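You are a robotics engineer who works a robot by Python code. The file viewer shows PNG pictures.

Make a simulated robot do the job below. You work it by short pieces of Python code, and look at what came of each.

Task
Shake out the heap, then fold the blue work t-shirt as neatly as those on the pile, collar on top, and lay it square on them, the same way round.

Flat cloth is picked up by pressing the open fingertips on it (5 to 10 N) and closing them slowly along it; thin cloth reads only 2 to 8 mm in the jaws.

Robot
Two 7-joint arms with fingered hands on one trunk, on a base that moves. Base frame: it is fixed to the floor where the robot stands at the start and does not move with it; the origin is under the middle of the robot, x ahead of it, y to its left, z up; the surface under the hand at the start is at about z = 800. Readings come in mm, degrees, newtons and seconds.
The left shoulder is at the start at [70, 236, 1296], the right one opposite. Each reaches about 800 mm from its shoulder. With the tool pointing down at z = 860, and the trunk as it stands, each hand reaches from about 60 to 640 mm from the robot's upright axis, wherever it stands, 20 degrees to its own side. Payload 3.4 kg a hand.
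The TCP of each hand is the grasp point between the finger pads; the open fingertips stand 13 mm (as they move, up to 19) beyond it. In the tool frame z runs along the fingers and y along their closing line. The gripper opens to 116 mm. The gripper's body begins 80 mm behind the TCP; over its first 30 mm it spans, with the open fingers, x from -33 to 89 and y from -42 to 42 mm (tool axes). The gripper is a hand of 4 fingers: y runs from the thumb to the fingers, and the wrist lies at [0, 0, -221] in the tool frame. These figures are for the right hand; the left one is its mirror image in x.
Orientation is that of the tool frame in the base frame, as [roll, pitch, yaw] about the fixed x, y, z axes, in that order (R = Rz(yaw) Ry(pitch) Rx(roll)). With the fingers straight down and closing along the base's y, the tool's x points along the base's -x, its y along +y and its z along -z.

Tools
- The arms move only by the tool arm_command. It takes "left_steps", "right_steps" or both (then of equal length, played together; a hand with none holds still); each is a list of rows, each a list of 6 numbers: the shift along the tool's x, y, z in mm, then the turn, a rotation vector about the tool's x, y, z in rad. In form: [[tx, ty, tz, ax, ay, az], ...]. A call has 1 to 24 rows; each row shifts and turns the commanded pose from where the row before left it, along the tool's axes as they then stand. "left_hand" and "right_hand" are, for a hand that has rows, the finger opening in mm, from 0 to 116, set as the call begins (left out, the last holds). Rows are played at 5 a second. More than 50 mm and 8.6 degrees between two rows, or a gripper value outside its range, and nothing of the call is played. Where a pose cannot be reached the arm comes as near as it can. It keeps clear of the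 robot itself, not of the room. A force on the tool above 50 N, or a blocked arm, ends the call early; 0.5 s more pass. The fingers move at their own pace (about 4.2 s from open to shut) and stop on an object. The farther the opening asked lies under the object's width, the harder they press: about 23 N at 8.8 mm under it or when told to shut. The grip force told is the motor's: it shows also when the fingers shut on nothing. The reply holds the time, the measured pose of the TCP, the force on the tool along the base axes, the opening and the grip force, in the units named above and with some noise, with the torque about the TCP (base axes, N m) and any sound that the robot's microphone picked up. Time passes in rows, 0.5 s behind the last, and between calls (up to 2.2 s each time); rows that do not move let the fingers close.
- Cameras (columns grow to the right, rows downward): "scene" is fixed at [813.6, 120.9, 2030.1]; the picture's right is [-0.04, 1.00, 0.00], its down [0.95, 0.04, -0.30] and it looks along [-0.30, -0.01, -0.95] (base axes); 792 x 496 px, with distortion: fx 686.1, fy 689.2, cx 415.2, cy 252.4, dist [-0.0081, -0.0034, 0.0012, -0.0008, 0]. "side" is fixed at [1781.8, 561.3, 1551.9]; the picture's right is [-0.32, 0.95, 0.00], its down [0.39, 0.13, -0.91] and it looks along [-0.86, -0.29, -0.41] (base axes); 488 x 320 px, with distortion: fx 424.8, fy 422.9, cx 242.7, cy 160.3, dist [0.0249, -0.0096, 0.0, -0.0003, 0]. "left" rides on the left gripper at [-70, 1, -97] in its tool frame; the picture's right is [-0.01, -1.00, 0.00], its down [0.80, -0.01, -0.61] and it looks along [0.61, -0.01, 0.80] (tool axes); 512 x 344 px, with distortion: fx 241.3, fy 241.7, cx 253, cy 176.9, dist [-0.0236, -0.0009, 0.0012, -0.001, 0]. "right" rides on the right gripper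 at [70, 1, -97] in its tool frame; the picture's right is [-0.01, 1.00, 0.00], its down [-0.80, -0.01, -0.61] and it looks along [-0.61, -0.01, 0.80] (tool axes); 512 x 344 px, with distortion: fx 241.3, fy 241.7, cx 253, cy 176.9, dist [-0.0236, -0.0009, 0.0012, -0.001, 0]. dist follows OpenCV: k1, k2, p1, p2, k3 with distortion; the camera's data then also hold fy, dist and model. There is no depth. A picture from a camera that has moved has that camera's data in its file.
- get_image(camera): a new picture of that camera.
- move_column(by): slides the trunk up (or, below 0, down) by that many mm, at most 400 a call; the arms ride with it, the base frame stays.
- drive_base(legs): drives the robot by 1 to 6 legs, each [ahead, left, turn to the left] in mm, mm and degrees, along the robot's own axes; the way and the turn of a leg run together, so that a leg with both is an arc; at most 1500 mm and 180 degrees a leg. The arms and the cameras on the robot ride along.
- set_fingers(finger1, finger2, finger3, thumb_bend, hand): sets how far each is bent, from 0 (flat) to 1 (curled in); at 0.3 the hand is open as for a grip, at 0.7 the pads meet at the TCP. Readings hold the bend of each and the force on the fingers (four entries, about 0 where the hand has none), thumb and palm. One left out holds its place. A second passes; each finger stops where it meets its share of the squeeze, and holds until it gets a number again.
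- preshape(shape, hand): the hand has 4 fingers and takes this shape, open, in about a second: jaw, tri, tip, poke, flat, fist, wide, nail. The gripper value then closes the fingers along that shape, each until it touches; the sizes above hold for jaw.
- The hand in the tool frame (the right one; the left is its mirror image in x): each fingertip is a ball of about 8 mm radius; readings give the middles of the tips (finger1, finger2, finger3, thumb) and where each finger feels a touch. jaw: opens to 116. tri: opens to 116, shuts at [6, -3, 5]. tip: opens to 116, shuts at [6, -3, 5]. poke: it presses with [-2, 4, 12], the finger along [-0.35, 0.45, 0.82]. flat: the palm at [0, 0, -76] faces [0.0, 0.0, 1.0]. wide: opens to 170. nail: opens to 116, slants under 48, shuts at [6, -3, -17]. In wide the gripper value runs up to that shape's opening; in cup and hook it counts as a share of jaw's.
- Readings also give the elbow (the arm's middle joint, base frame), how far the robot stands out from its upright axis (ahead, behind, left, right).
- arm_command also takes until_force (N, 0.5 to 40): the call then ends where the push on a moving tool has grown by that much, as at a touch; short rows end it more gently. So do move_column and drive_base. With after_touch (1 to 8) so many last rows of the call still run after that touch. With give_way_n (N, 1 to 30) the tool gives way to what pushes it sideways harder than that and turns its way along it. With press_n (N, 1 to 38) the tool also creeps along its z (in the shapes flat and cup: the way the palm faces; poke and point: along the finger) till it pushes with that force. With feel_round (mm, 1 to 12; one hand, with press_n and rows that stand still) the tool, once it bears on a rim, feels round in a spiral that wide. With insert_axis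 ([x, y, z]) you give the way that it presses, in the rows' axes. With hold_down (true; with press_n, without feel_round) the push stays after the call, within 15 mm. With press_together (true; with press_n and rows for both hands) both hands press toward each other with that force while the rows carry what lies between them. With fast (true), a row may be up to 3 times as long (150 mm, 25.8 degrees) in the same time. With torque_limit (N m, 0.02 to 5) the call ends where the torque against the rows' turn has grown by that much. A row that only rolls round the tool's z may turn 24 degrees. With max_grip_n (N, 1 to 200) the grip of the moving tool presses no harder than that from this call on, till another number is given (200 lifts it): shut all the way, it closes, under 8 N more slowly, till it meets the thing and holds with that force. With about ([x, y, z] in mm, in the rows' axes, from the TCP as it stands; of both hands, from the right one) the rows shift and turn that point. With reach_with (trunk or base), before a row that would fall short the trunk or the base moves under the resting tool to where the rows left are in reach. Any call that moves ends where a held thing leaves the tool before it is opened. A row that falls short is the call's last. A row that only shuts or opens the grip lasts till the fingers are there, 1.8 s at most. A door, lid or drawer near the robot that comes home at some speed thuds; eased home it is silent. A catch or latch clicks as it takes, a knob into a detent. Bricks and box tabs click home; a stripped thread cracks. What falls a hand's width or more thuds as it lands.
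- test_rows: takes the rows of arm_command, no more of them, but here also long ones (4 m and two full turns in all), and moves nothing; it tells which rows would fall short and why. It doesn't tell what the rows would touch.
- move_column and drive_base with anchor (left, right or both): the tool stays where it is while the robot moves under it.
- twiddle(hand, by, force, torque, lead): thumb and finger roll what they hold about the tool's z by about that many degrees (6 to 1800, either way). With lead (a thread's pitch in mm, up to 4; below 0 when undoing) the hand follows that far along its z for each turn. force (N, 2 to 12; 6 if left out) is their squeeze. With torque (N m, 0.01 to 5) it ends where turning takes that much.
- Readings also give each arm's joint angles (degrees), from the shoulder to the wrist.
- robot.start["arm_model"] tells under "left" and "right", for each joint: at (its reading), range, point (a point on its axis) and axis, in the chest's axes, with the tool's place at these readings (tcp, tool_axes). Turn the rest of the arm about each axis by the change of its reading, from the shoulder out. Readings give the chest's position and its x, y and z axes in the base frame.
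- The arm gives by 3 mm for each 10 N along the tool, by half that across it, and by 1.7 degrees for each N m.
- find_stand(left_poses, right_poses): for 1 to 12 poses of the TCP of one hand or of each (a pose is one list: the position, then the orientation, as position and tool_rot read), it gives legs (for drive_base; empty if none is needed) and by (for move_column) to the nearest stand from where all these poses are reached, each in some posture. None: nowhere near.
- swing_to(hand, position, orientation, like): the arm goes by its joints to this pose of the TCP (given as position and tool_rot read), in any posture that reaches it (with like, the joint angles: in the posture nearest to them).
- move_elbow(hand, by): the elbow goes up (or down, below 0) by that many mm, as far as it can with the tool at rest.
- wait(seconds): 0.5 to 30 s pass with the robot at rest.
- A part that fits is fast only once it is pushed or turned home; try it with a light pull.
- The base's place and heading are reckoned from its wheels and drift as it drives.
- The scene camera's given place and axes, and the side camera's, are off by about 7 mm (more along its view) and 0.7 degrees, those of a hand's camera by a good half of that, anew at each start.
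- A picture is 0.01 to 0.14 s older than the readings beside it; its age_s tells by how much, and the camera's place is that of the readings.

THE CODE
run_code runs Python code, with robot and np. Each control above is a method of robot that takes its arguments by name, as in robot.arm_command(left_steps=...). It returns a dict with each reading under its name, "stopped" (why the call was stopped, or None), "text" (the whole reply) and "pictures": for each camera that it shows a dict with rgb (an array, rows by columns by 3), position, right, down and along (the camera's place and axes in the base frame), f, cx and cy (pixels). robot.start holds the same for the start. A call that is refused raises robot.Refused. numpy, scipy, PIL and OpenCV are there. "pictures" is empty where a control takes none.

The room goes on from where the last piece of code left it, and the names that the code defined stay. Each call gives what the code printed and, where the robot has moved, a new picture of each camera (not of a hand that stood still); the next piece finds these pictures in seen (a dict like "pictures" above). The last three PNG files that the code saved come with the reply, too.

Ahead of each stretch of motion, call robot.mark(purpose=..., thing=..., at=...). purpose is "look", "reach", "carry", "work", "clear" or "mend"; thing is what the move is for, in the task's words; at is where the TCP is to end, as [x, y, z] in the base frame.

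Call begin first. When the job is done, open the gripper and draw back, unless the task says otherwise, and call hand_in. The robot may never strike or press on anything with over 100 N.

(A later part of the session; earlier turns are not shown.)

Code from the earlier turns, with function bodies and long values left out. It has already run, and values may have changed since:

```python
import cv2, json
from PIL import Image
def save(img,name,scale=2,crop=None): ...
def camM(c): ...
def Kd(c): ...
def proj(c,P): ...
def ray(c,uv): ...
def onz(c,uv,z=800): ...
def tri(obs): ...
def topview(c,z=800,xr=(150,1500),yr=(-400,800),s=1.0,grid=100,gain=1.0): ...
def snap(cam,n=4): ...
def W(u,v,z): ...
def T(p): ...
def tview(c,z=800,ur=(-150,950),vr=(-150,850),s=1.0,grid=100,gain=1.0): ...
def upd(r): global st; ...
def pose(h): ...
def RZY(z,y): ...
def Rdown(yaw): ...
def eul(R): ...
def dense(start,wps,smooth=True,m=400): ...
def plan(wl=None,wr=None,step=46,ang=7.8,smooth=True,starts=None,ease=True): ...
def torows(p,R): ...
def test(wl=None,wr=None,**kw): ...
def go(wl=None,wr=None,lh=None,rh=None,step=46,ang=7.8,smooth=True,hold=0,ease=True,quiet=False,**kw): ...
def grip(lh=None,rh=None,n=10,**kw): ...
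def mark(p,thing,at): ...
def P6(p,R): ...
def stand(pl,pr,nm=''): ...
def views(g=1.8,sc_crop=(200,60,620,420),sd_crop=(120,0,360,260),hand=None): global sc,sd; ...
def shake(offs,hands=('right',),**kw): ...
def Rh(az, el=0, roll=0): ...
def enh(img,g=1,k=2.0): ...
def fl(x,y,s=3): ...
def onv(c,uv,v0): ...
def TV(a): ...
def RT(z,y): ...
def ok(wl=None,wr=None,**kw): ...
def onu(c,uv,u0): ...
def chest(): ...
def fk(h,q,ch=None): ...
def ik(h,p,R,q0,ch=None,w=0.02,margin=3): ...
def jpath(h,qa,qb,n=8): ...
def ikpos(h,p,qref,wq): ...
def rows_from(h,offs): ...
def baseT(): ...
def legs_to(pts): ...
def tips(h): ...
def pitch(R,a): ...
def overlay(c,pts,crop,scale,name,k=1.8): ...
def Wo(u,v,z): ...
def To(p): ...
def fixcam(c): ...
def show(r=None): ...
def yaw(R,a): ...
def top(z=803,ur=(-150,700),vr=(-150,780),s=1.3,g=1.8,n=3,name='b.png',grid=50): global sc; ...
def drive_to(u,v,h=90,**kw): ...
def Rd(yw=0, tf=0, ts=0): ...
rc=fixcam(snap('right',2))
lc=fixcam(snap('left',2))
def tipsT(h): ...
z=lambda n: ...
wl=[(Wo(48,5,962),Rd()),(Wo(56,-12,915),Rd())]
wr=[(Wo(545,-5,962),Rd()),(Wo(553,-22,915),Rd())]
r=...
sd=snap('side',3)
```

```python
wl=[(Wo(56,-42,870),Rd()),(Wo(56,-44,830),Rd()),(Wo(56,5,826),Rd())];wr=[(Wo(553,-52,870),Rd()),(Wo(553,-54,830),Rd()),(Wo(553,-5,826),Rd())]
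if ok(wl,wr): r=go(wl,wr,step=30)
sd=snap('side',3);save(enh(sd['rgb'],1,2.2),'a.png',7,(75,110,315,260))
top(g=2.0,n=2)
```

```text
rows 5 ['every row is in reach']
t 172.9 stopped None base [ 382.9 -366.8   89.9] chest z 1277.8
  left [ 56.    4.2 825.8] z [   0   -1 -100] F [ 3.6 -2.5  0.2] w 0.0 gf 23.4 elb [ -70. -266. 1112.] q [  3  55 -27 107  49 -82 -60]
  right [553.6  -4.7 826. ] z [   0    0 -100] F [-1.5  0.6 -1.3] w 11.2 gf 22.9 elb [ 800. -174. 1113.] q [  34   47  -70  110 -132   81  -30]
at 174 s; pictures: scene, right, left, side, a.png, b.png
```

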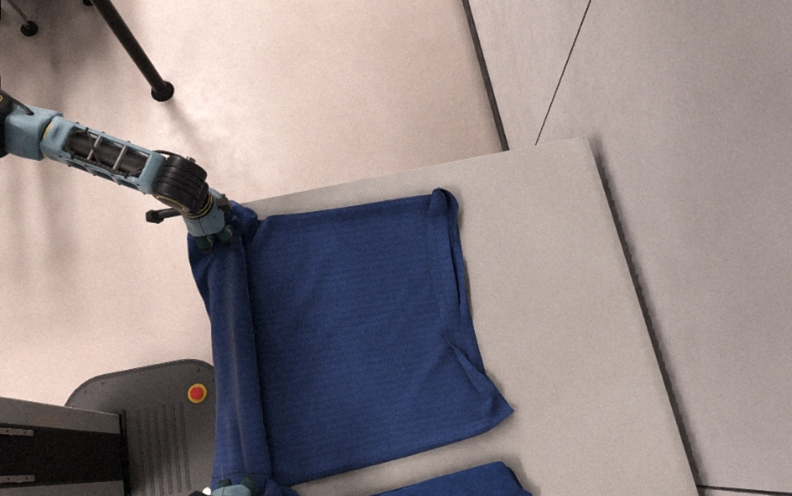

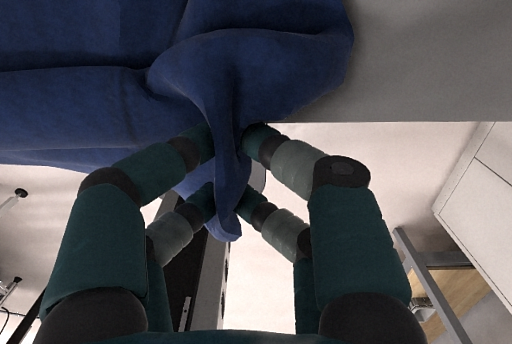

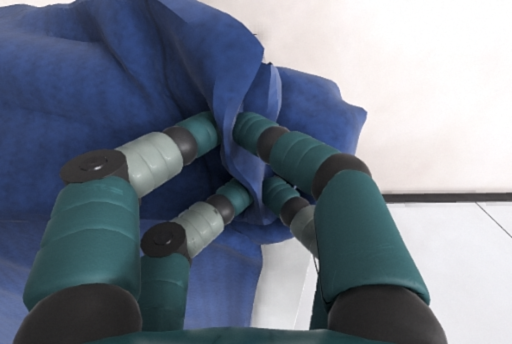

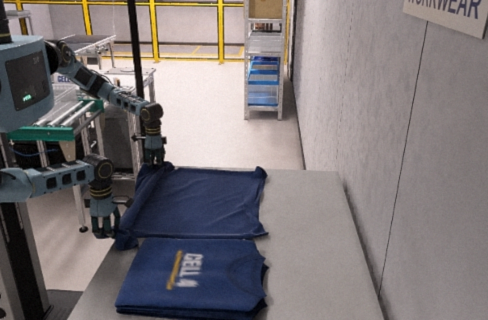

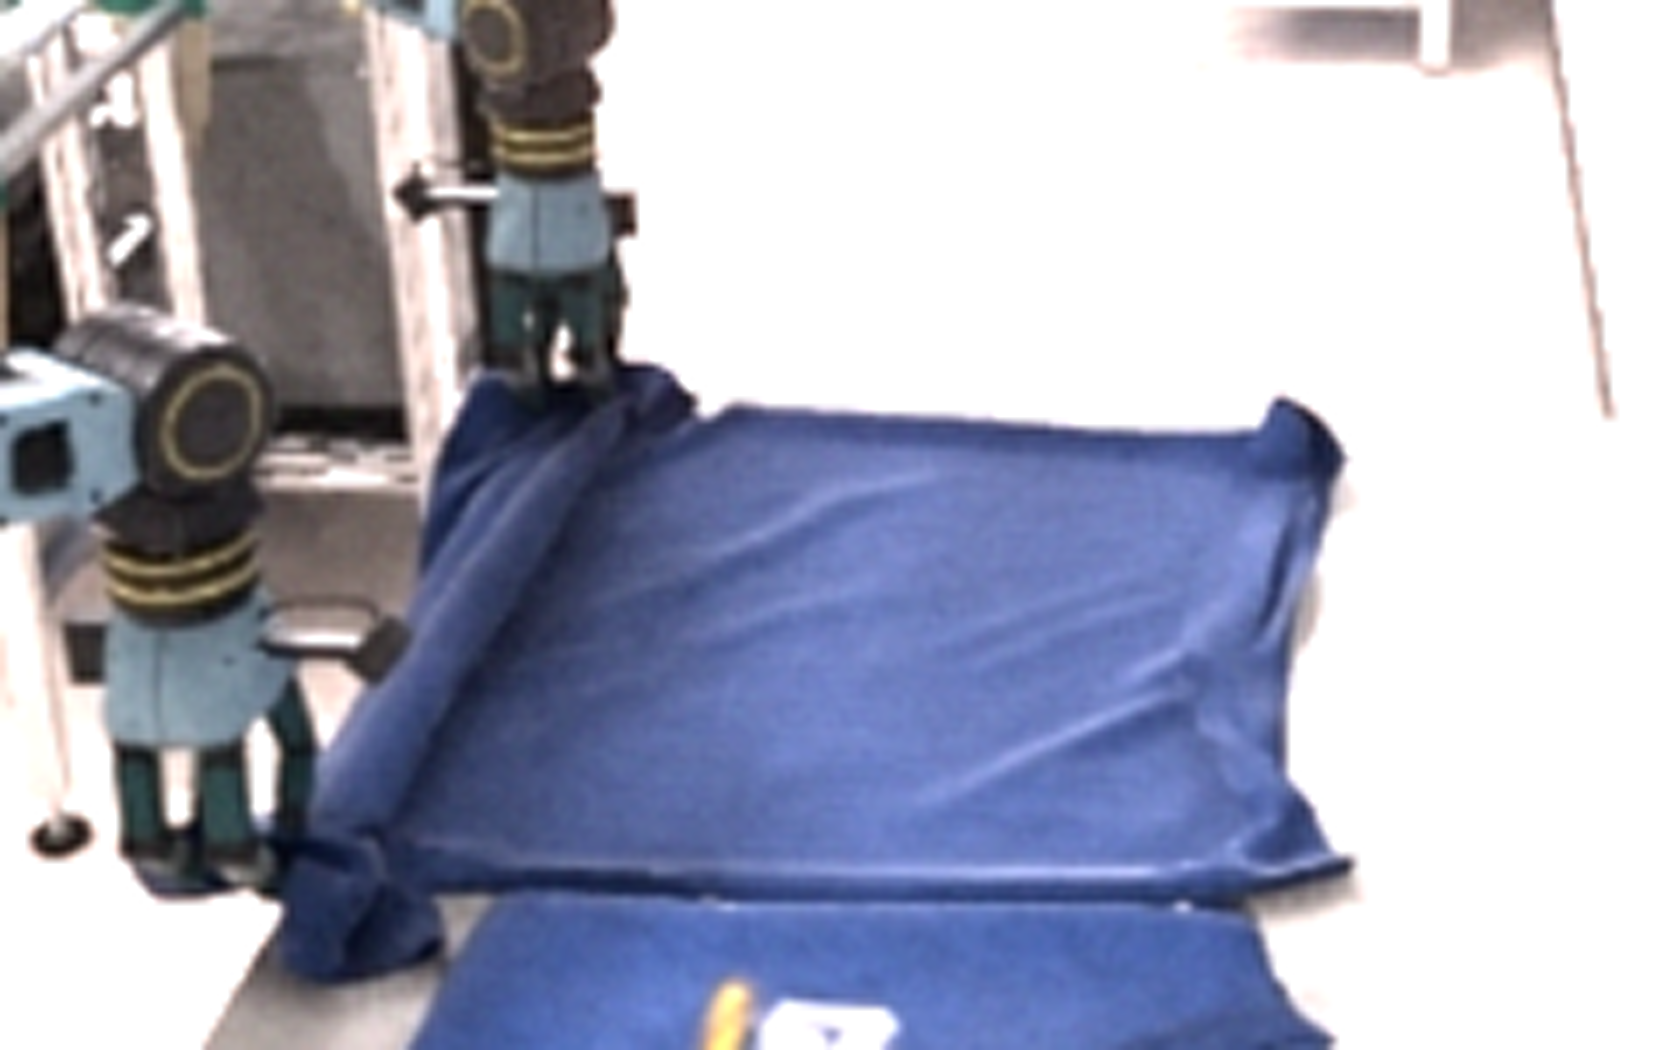

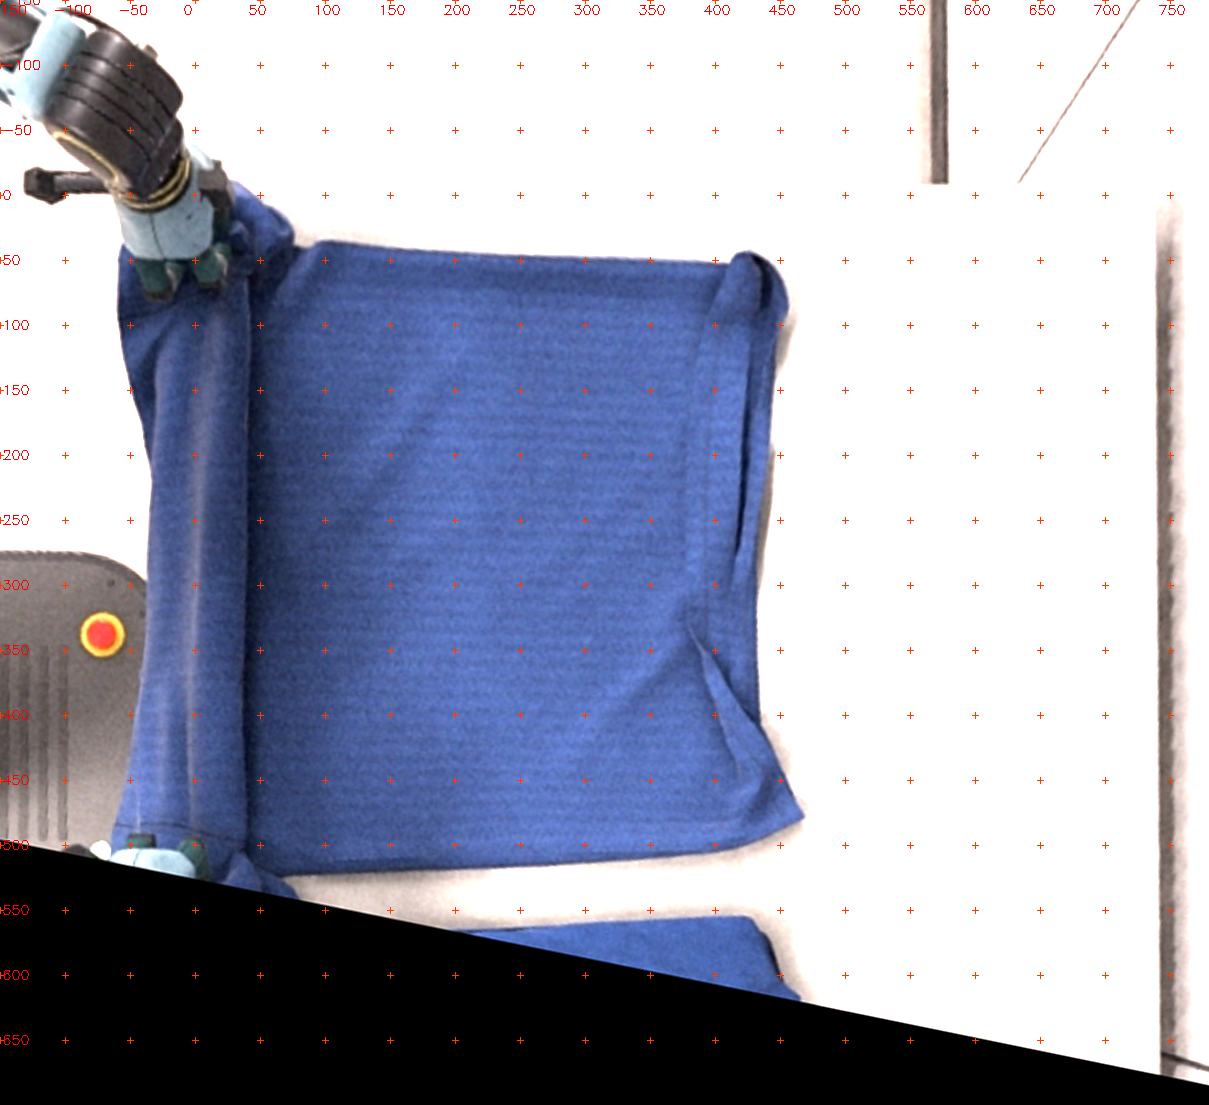

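```python
wl=[(Wo(56,66,834),Rd())];wr=[(Wo(551,54,834),Rd())]
mark('work','smooth the collar end of the t-shirt',wr[-1][0])
if ok(wl,wr): r=go(wl,wr,step=30)
mark('clear','sleeves of the t-shirt',Wo(545,200,930))
r=grip(lh=44,rh=50,n=5)
wl=[(Wo(56,70,905),Rd()),(Wo(60,200,930),Rd(0,12))];wr=[(Wo(551,58,905),Rd()),(Wo(520,200,930),Rd(0,12))]
if ok(wl,wr): r=go(wl,wr)
sd=snap('side',3);save(enh(sd['rgb'],1,2.2),'a.png',7,(75,110,315,260))
top(g=2.0,n=2)
```

```text
rows 2 ['every row is in reach']
t 175.0 stopped None base [ 382.9 -366.8   89.9] chest z 1277.8
  left [ 55.6  66.1 834. ] z [   0    0 -100] F [ 3.7 -2.5 -0.7] w 0.0 gf 22.9 elb [ -44. -221. 1096.] q [ 16  47 -30  94  48 -86 -66]
  right [550.9  54.  834.5] z [   0    0 -100] F [-0.9  0.8 -1.5] w 11.2 gf 22.7 elb [ 776. -146. 1113.] q [  40   41  -68   99 -128   82  -37]
t 177.0 stopped None base [ 382.9 -366.8   89.9] chest z 1277.8
  left [ 55.7  66.3 834. ] z [   0    0 -100] F [ 2.7 -2.4 -0.2] w 44.7 gf 0.1 elb [ -44. -221. 1096.] q [ 16  47 -30  94  48 -86 -66]
  right [550.6  54.4 834.1] z [   0    0 -100] F [ 0.2  0.7 -1.4] w 50.6 gf 0.0 elb [ 776. -146. 1113.] q [  40   41  -68   98 -128   82  -37]
rows 6 ['every row is in reach']
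t 179.4 stopped None base [ 382.9 -366.8   89.9] chest z 1278.1
  left [ 59.2 200.4 930.1] z [  0  20 -98] F [ 2.9 -2.3 -0.4] w 44.7 gf 0.0 elb [ -13. -144. 1118.] q [ 38  39 -32  81  45 -88 -72]
  right [520.8 199.7 930.9] z [  0  21 -98] F [-0.1  1.  -1.2] w 50.6 gf 0.0 elb [ 720.  -80. 1147.] q [  56   27  -64   80 -130   85  -44]
at 181 s; pictures: scene, right, left, side, a.png, b.png
```

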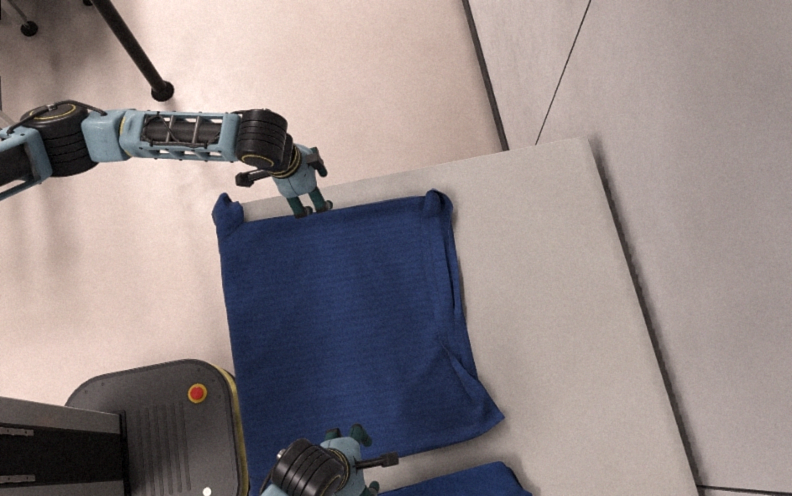

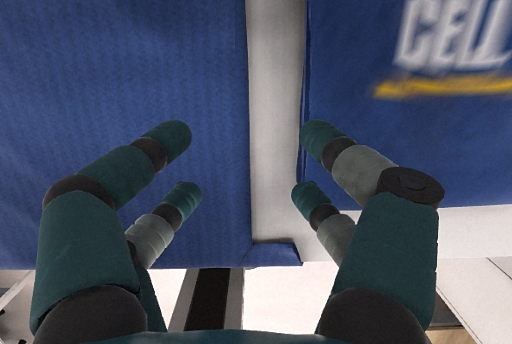

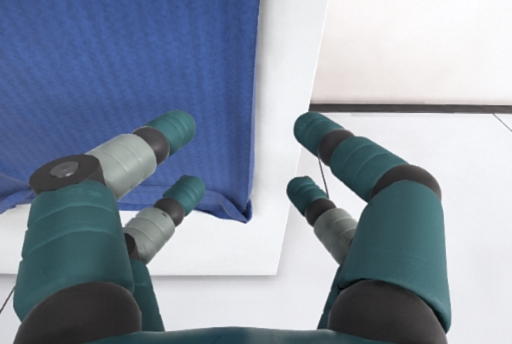

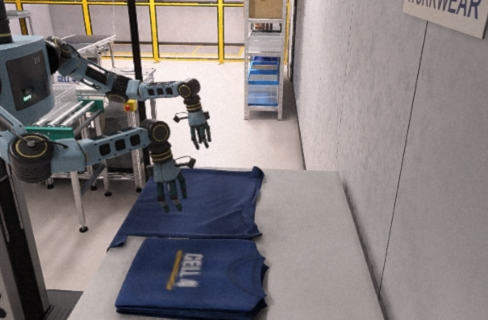

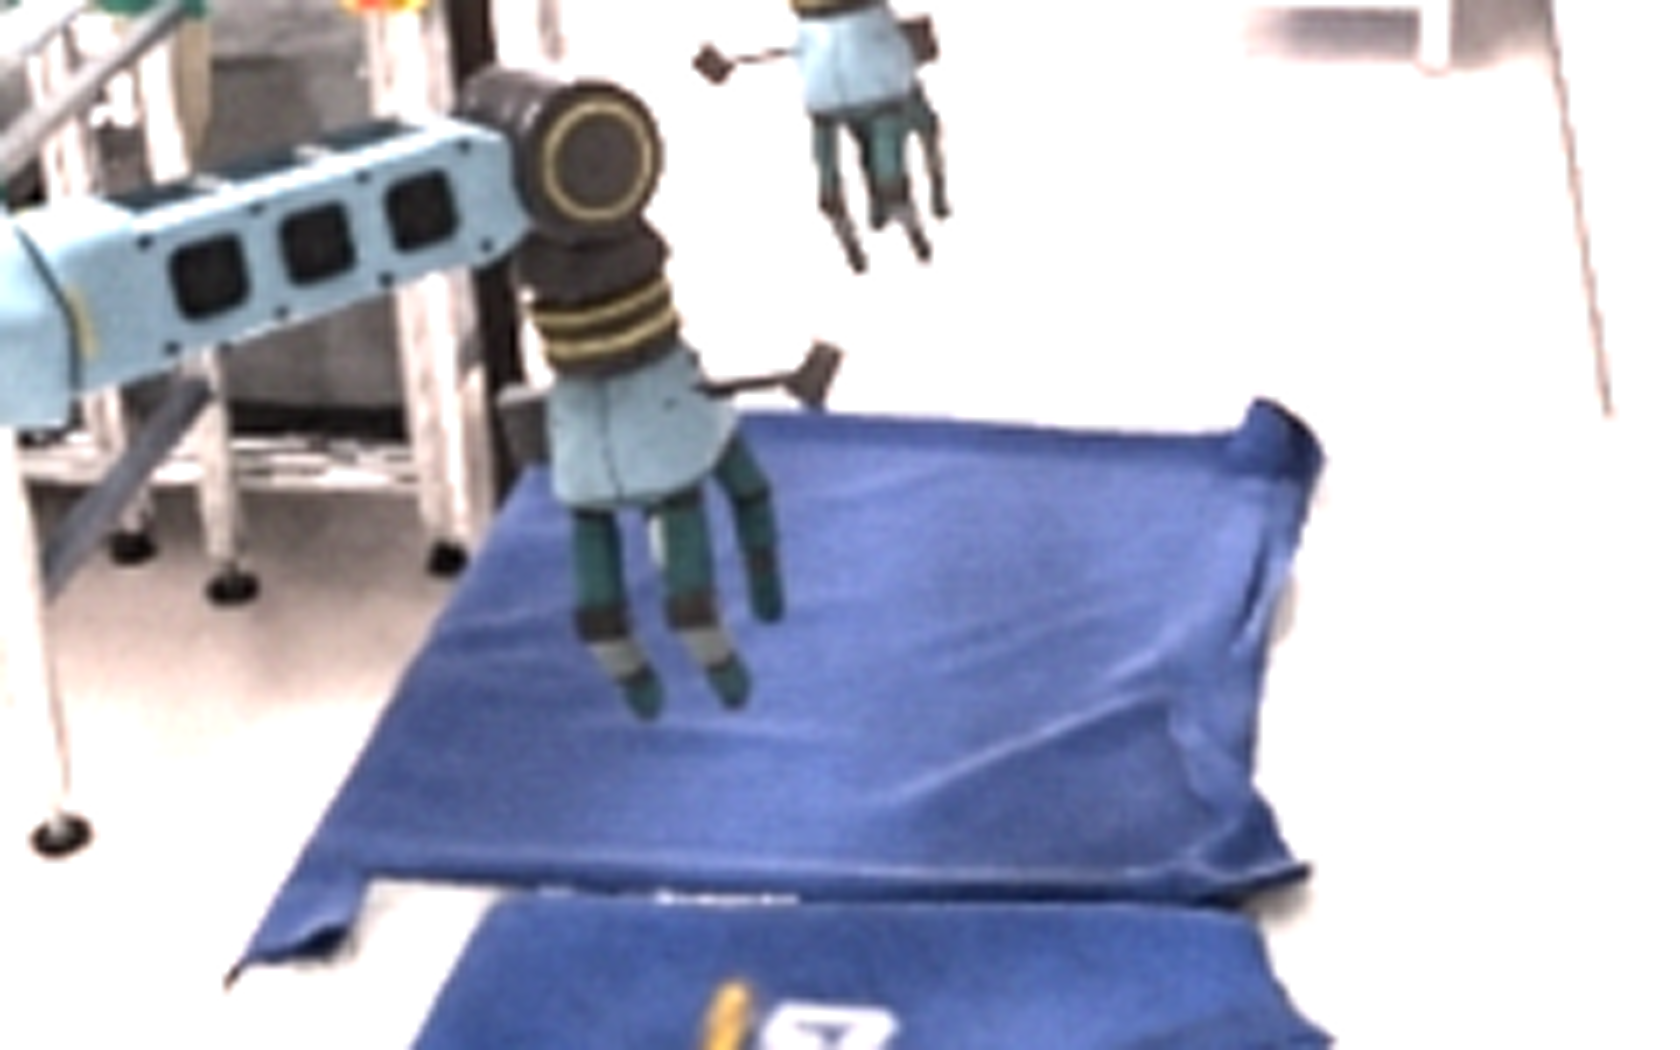

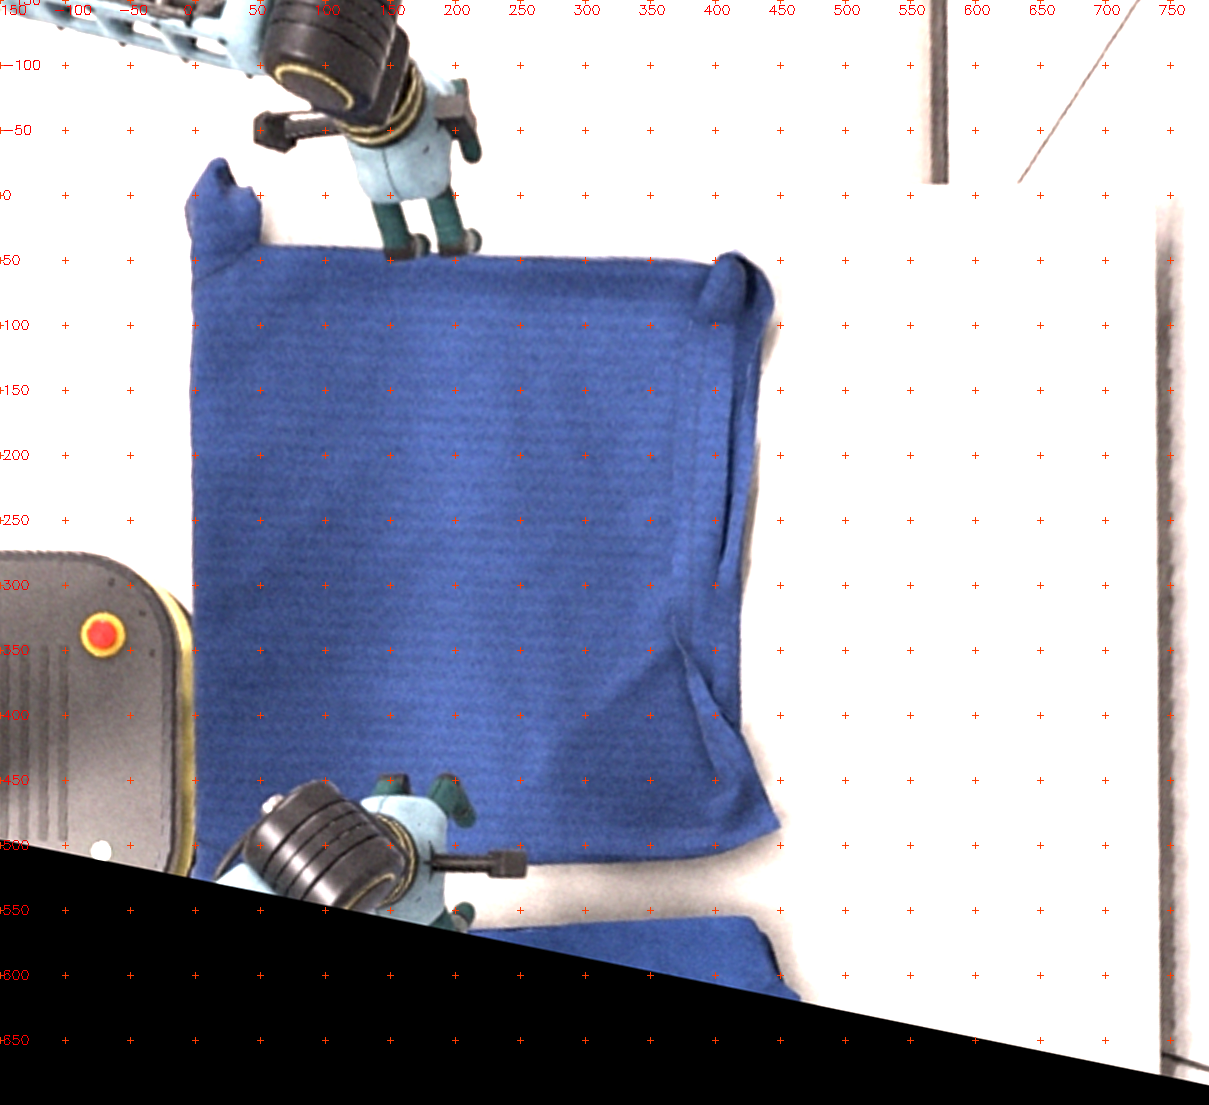

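```python
mark('reach','hem corners of the t-shirt',Wo(490,420,830))
r=drive_to(383,-140,90)
wl=[(Wo(62,415,885),Rd())];wr=[(Wo(490,420,885),Rd())]
if ok(wl,wr): r=go(wl,wr,lh=56,rh=50)
top(g=2.0,n=2)
def hands(k=1.6,name='c.png'):
    global lc,rc
    lc=fixcam(snap('left',2));rc=fixcam(snap('right',2))
    Image.fromarray(np.vstack([cv2.resize(enh(c['rgb'],1,kk),None,fx=2,fy=2,interpolation=cv2.INTER_CUBIC) for c,kk in ((lc,k*0.8),(rc,k*1.2))])).save(name)
hands()
```

```text
t 182.5 stopped None base [ 381.8 -135.8   90.3] chest z 1278.0
  left [ 56.4 434.5 928.7] z [  0  20 -98] F [ 2.7 -2.5 -0.4] w 44.7 gf 0.0 elb [ -16.   88. 1118.] q [ 38  39 -32  81  46 -88 -72]
  right [518.1 435.1 928.9] z [  0  20 -98] F [-0.3  1.7 -1.2] w 50.6 gf 0.1 elb [ 720.  153. 1147.] q [  56   27  -64   81 -130   85  -44]
rows 2 ['every row is in reach']
t 184.3 stopped None base [ 381.2 -138.5   90.2] chest z 1278.1
  left [ 62.1 412.2 886.1] z [   0    0 -100] F [ 2.8 -2.  -0.3] w 55.7 gf 0.1 elb [  10.  108. 1116.] q [ 42  33 -36  68  46 -92 -76]
  right [490.6 418.5 886.4] z [   0    1 -100] F [ 0.  1. -1.] w 50.6 gf 0.1 elb [ 669.  168. 1142.] q [  57   16  -65   62 -124   86  -50]
at 184 s; pictures: scene, right, left, side, b.png, c.png
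```

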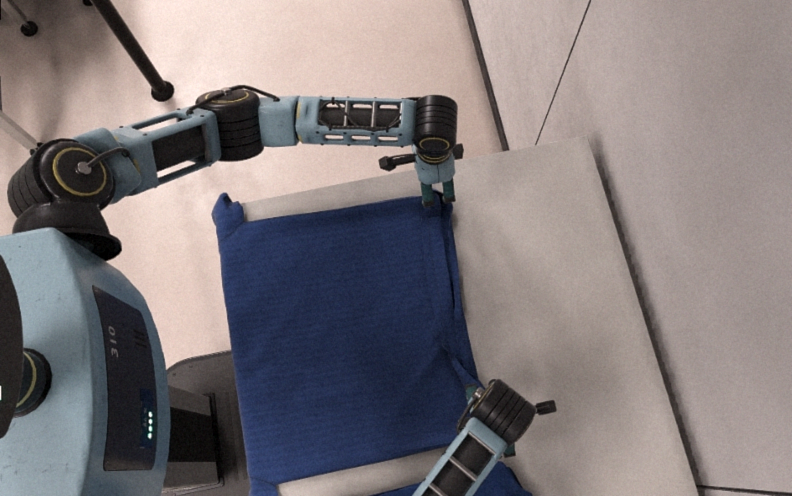

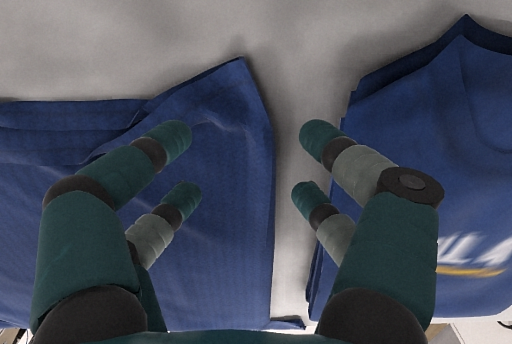

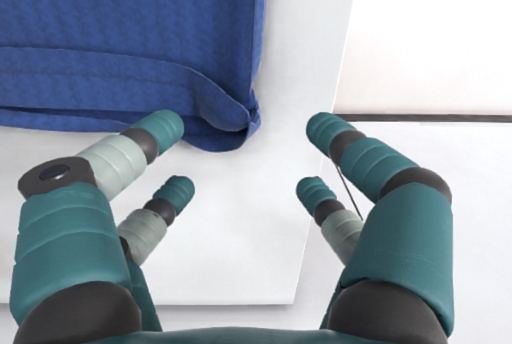

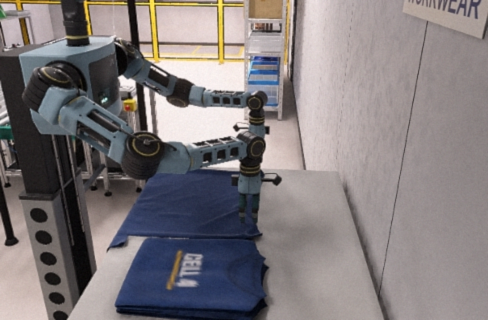

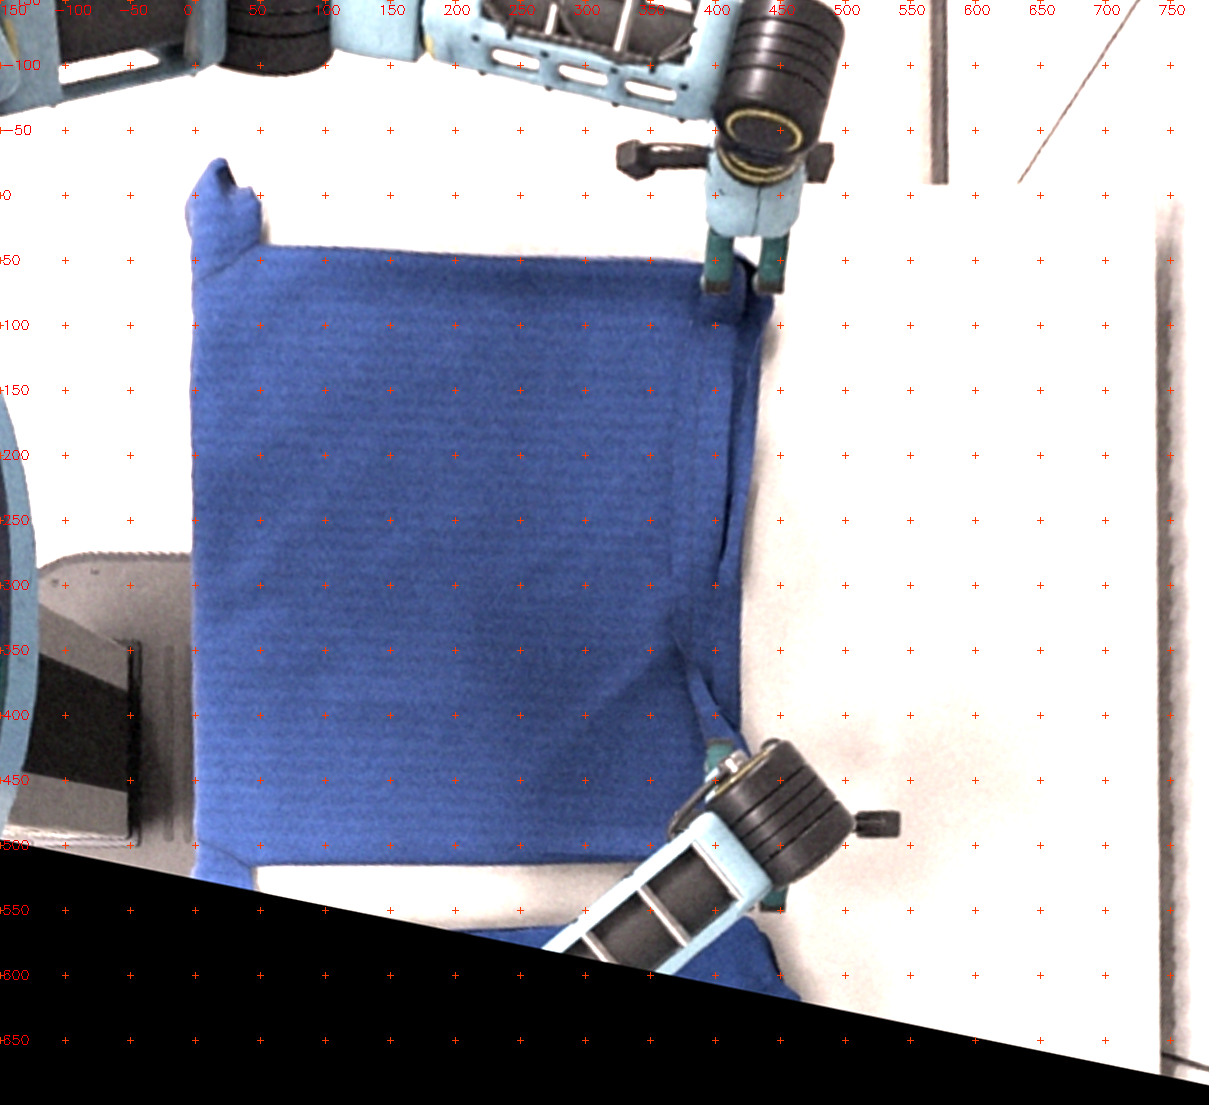

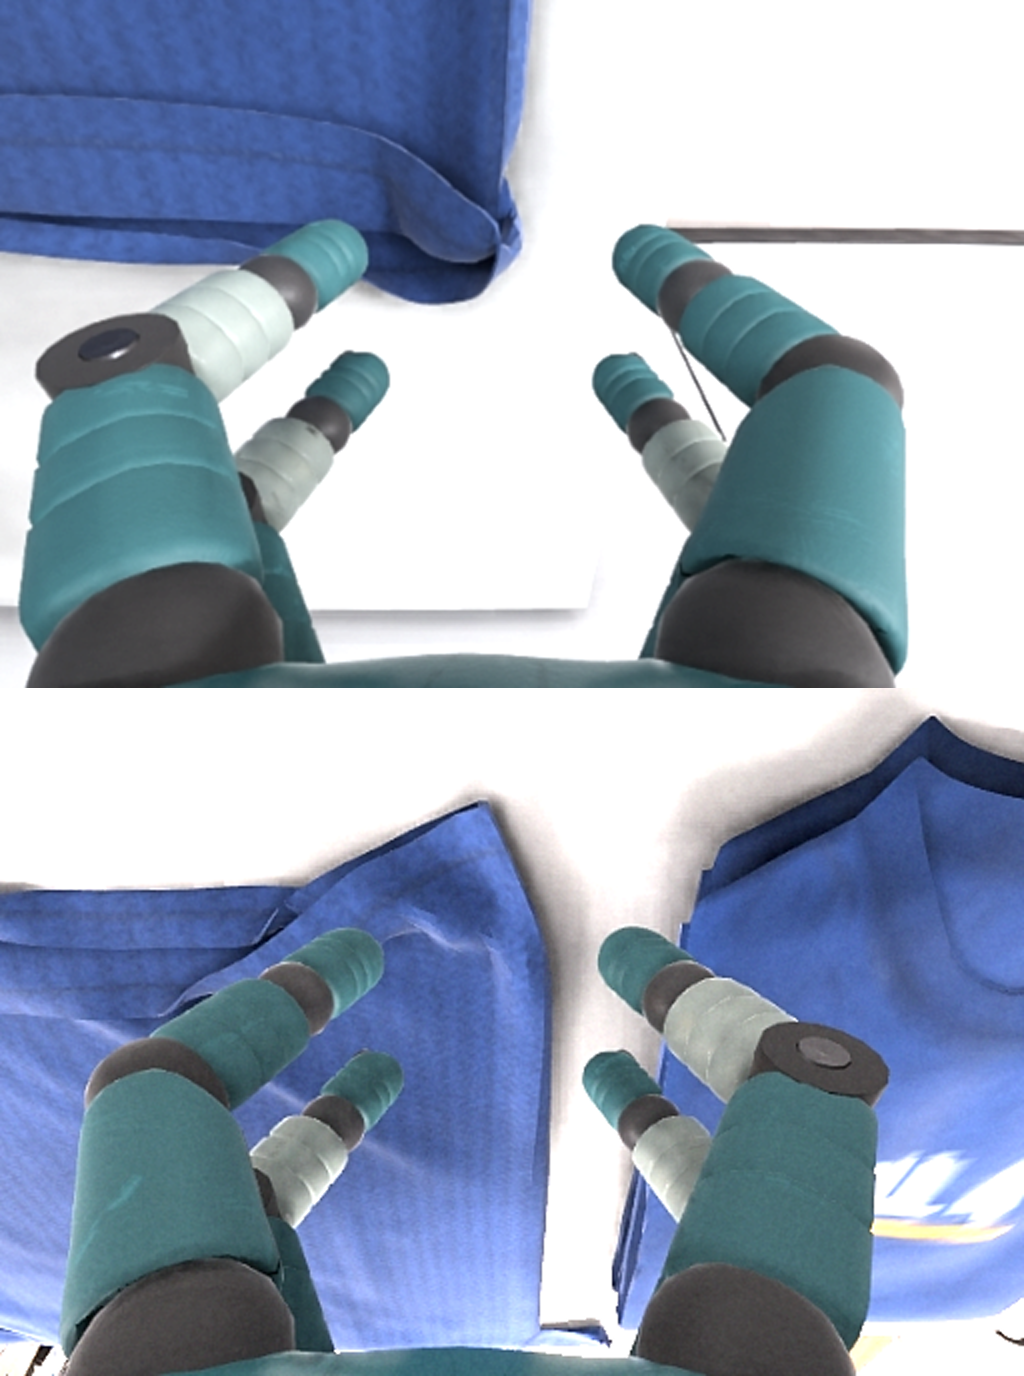

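```python
def pinch(pl=None,pr=None,Rl=None,Rr=None,lh=None,rh=None,f=6,via=None,n=7):
    wl=[(pl,Rl)] if pl is not None else None; wr=[(pr,Rr)] if pr is not None else None
    if via:
        if wl: wl=via[0]+wl
        if wr: wr=via[1]+wr
    if not ok(wl,wr): return False
    go(wl,wr,lh=lh,rh=rh,quiet=True)
    hs=[h for h,w in(('left',wl),('right',wr)) if w]
    r=upd(robot.arm_command(**{h+'_steps':z(n) for h in hs},press_n=f));show(r)
    return r
def shut(hs,f=6,n=8):
    a={h+'_steps':z(n) for h in hs};a.update({h+'_hand':0 for h in hs})
    r=upd(robot.arm_command(**a,press_n=f));show(r);return r
mark('reach','hem corners of the t-shirt',Wo(490,416,815))
r=pinch(Wo(66,408,818),Wo(490,416,818),Rd(),Rd())
if r and min(r['left_contact_force'][2],r['right_contact_force'][2])>3: r=shut(['left','right'])
```

```text
rows 2 ['every row is in reach']
t 187.0 stopped None base [ 381.2 -138.5   90.2] chest z 1278.1
  left [ 66.2 408.1 814.2] z [   1    0 -100] F [ 2.2 -1.4  5.5] w 55.7 gf 0.0 elb [  32.  110. 1102.] q [ 40  28 -38  55  44 -81 -80]
  right [489.8 415.8 814.5] z [  -1    0 -100] F [0.9 0.1 7.3] w 49.9 gf 0.1 elb [ 638.  162. 1126.] q [  54   10  -68   47 -125   76  -55]
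t 191.7 stopped None base [ 381.2 -138.5   90.2] chest z 1278.1
  left [ 67.3 408.4 814.5] z [   1    0 -100] F [ 4.6 -2.3  6.4] w 0.0 gf 23.0 elb [  32.  110. 1101.] q [ 40  28 -38  56  44 -81 -80]
  right [489.7 415.7 814.9] z [   0    0 -100] F [-1.1  0.4  5.4] w 2.6 gf 23.0 elb [ 637.  162. 1127.] q [  54   10  -68   47 -125   76  -55]
at 192 s; pictures: scene, right, left, side
```

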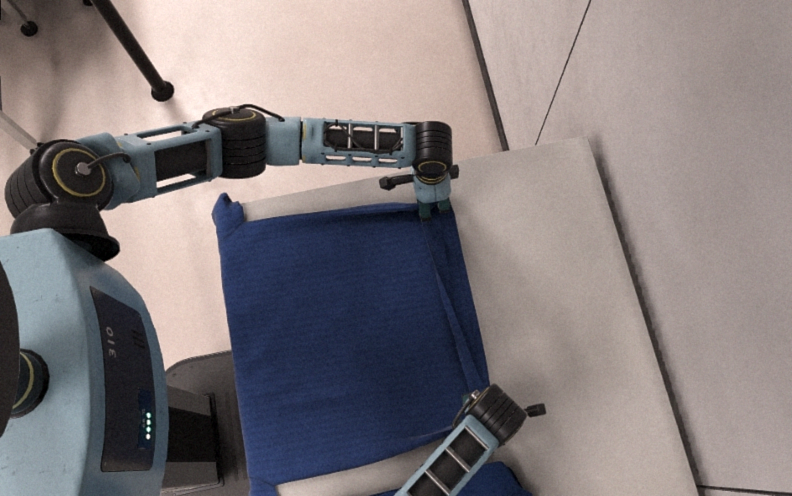

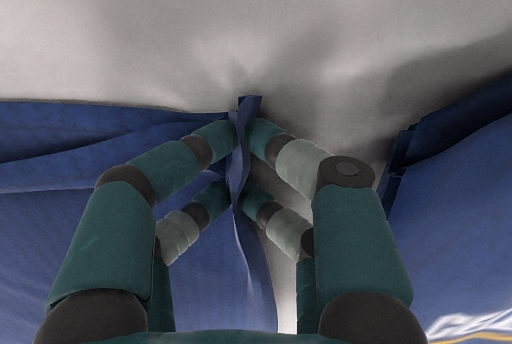

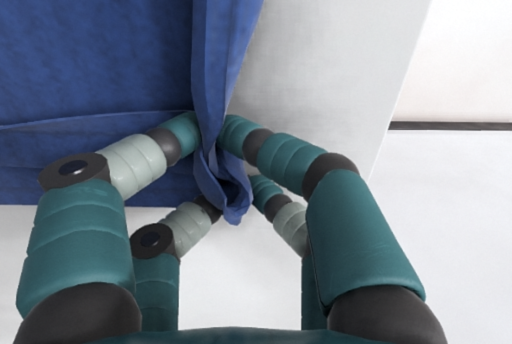

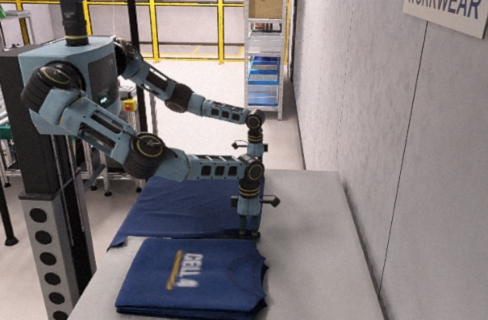

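```python
wl=[(Wo(70,425,832),Rd(0,5)),(Wo(76,508,832),Rd(0,22))];wr=[(Wo(492,432,832),Rd(0,5)),(Wo(498,516,832),Rd(0,22))]
mark('work','lay the t-shirt flat',Wo(498,590,832))
if ok(wl,wr):
    r=go(wl,wr,step=30)
    r=drive_to(381,-62,90.2)
top(g=2.0,n=2)
```

```text
rows 4 ['every row is in reach']
t 194.3 stopped None base [ 381.2 -138.5   90.2] chest z 1278.1
  left [ 74.9 508.4 829.2] z [ -1  37 -93] F [ 3.9 -2.9  0.1] w 0.0 gf 23.1 elb [  53.  128. 1108.] q [ 44  23 -37  48  37 -59 -80]
  right [497.7 516.1 828.3] z [  0  37 -93] F [-1.7  0.8 -1.4] w 2.6 gf 23.2 elb [ 620.  171. 1139.] q [  58    6  -71   37 -135   55  -54]
t 196.4 stopped None base [378.7 -57.1  90.2] chest z 1278.1
  left [ 74.6 584.7 829.4] z [ -1  37 -93] F [ 3.7 -1.9 -0.1] w 0.0 gf 23.2 elb [  52.  204. 1107.] q [ 44  24 -37  48  37 -59 -80]
  right [497.8 592.9 828.3] z [  0  37 -93] F [-1.3  1.8 -1.6] w 2.6 gf 23.6 elb [ 621.  248. 1138.] q [  58    6  -71   37 -135   54  -54]
at 197 s; pictures: scene, right, left, side, b.png
```

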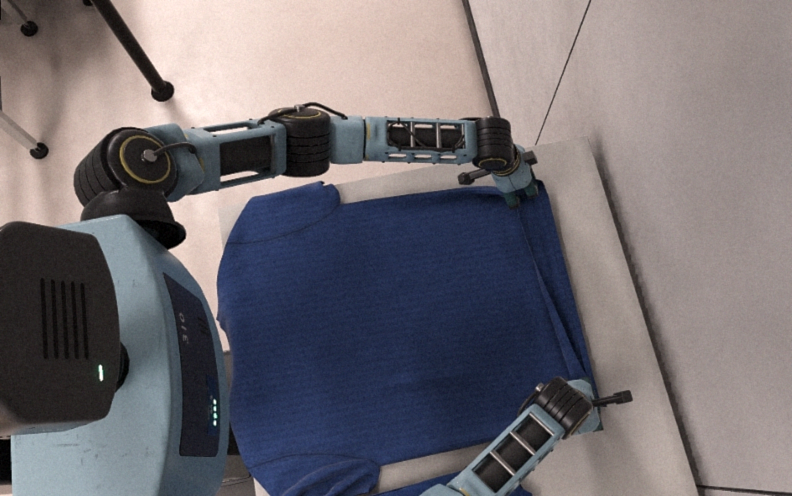

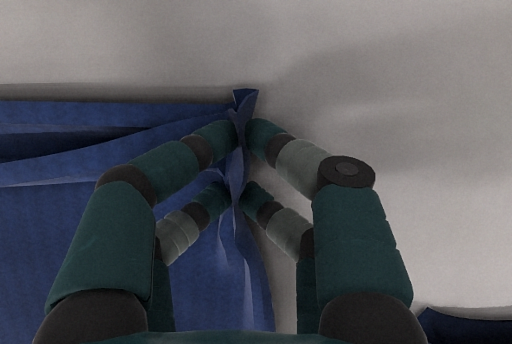

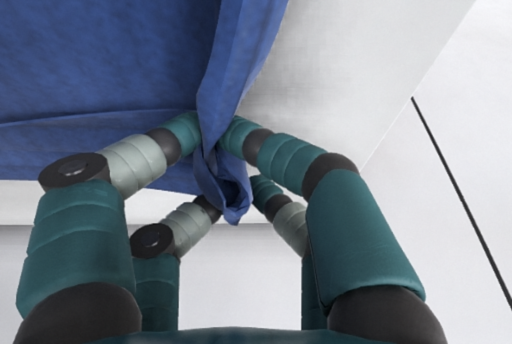

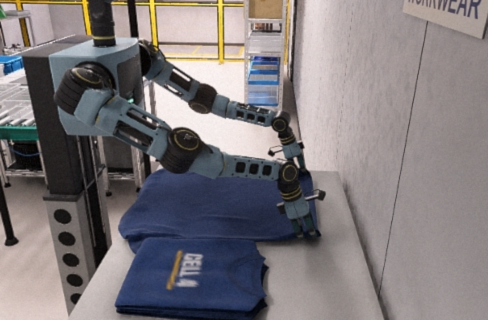

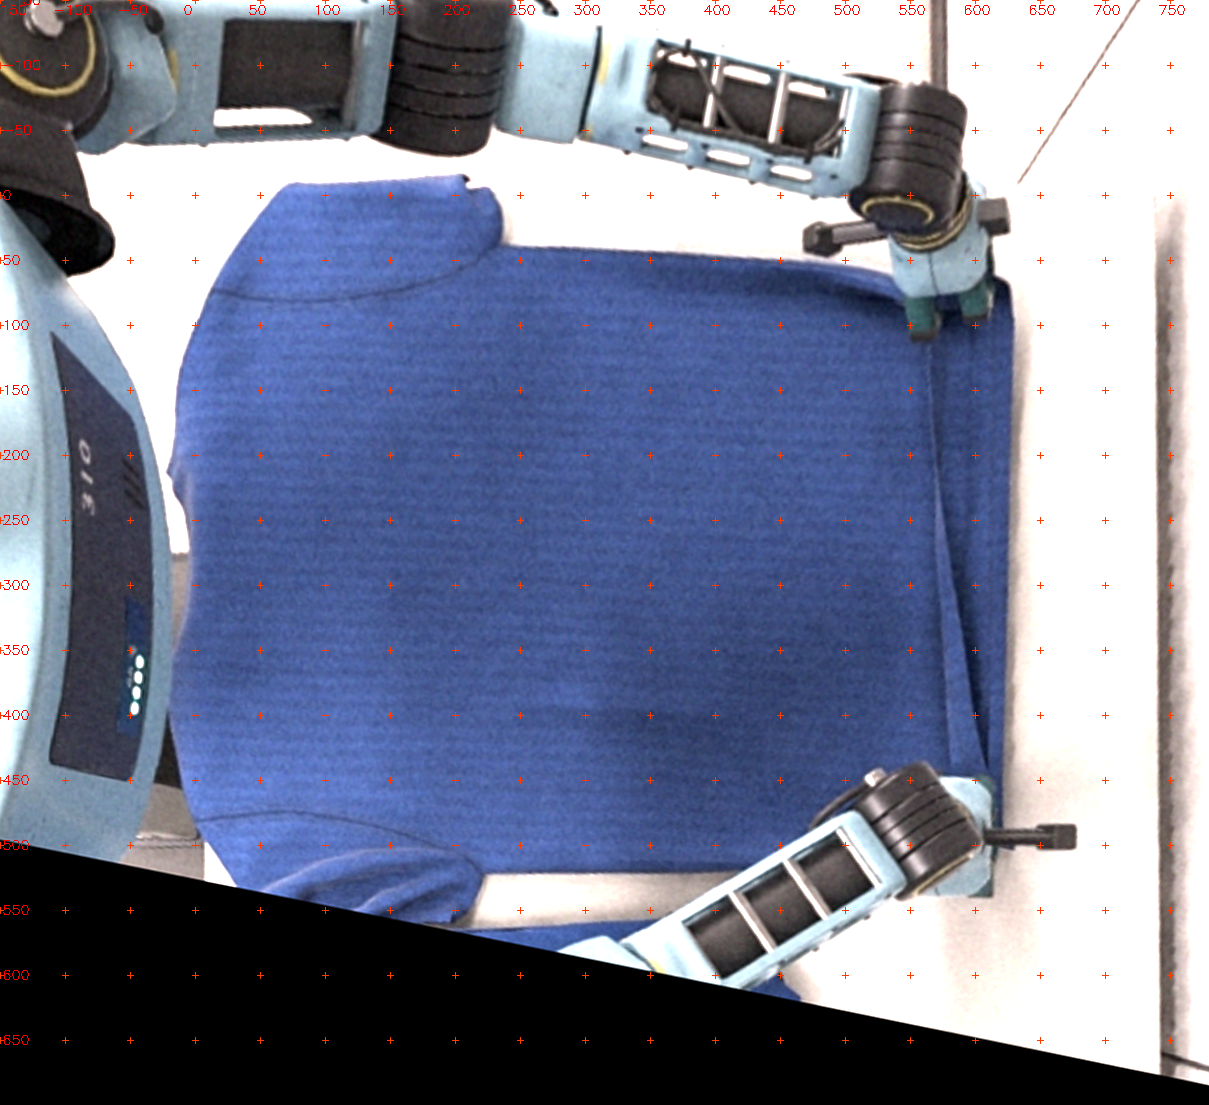

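```python
mark('work','fold the sides of the t-shirt in',Wo(358,593,826))
r=upd(robot.move_column(by=-130,anchor='both'));show(r)
def arc(u0,u1,v,z0,z1,h,n=6):
    return [(u0+(u1-u0)*(1-np.cos(a))/2,v,z0+(z1-z0)*a/np.pi+h*np.sin(a)) for a in np.linspace(0,np.pi,n+1)[1:]]
wl=[(Wo(*p),Rd(0,24)) for p in arc(75,210,586,829,828,52)]
wr=[(Wo(*p),Rd(0,24)) for p in arc(498,358,593,828,828,52)]
if ok(wl,wr): r=go(wl,wr,step=24)
top(g=2.0,n=2);hands()
```

```text
t 200.4 stopped None base [378.7 -57.1  90.2] chest z 1148.1
  left [ 75.  585.  829.8] z [ -1  37 -93] F [ 3.3 -2.4  0.6] w 0.0 gf 23.3 elb [  14.  203. 1001.] q [ 47  32 -34  70  40 -80 -74]
  right [498.1 592.7 828.6] z [  0  37 -93] F [-1.6  1.9 -1.4] w 2.6 gf 23.3 elb [ 676.  259. 1044.] q [  65   18  -68   63 -132   74  -48]
rows 6 ['every row is in reach']
t 204.1 stopped None base [378.7 -57.1  90.2] chest z 1148.1
  left [209.3 585.7 827.5] z [  0  41 -91] F [ 2.4 -2.7  1.2] w 0.0 gf 23.1 elb [ 74. 222. 989.] q [ 49  19 -42  72  30 -81 -60]
  right [357.4 592.5 827.5] z [  0  41 -91] F [-1.   1.6 -0.2] w 2.6 gf 22.7 elb [ 550.  264. 1065.] q [  70   -8  -73   38 -136   69  -42]
at 204 s; pictures: scene, right, left, side, b.png, c.png
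```

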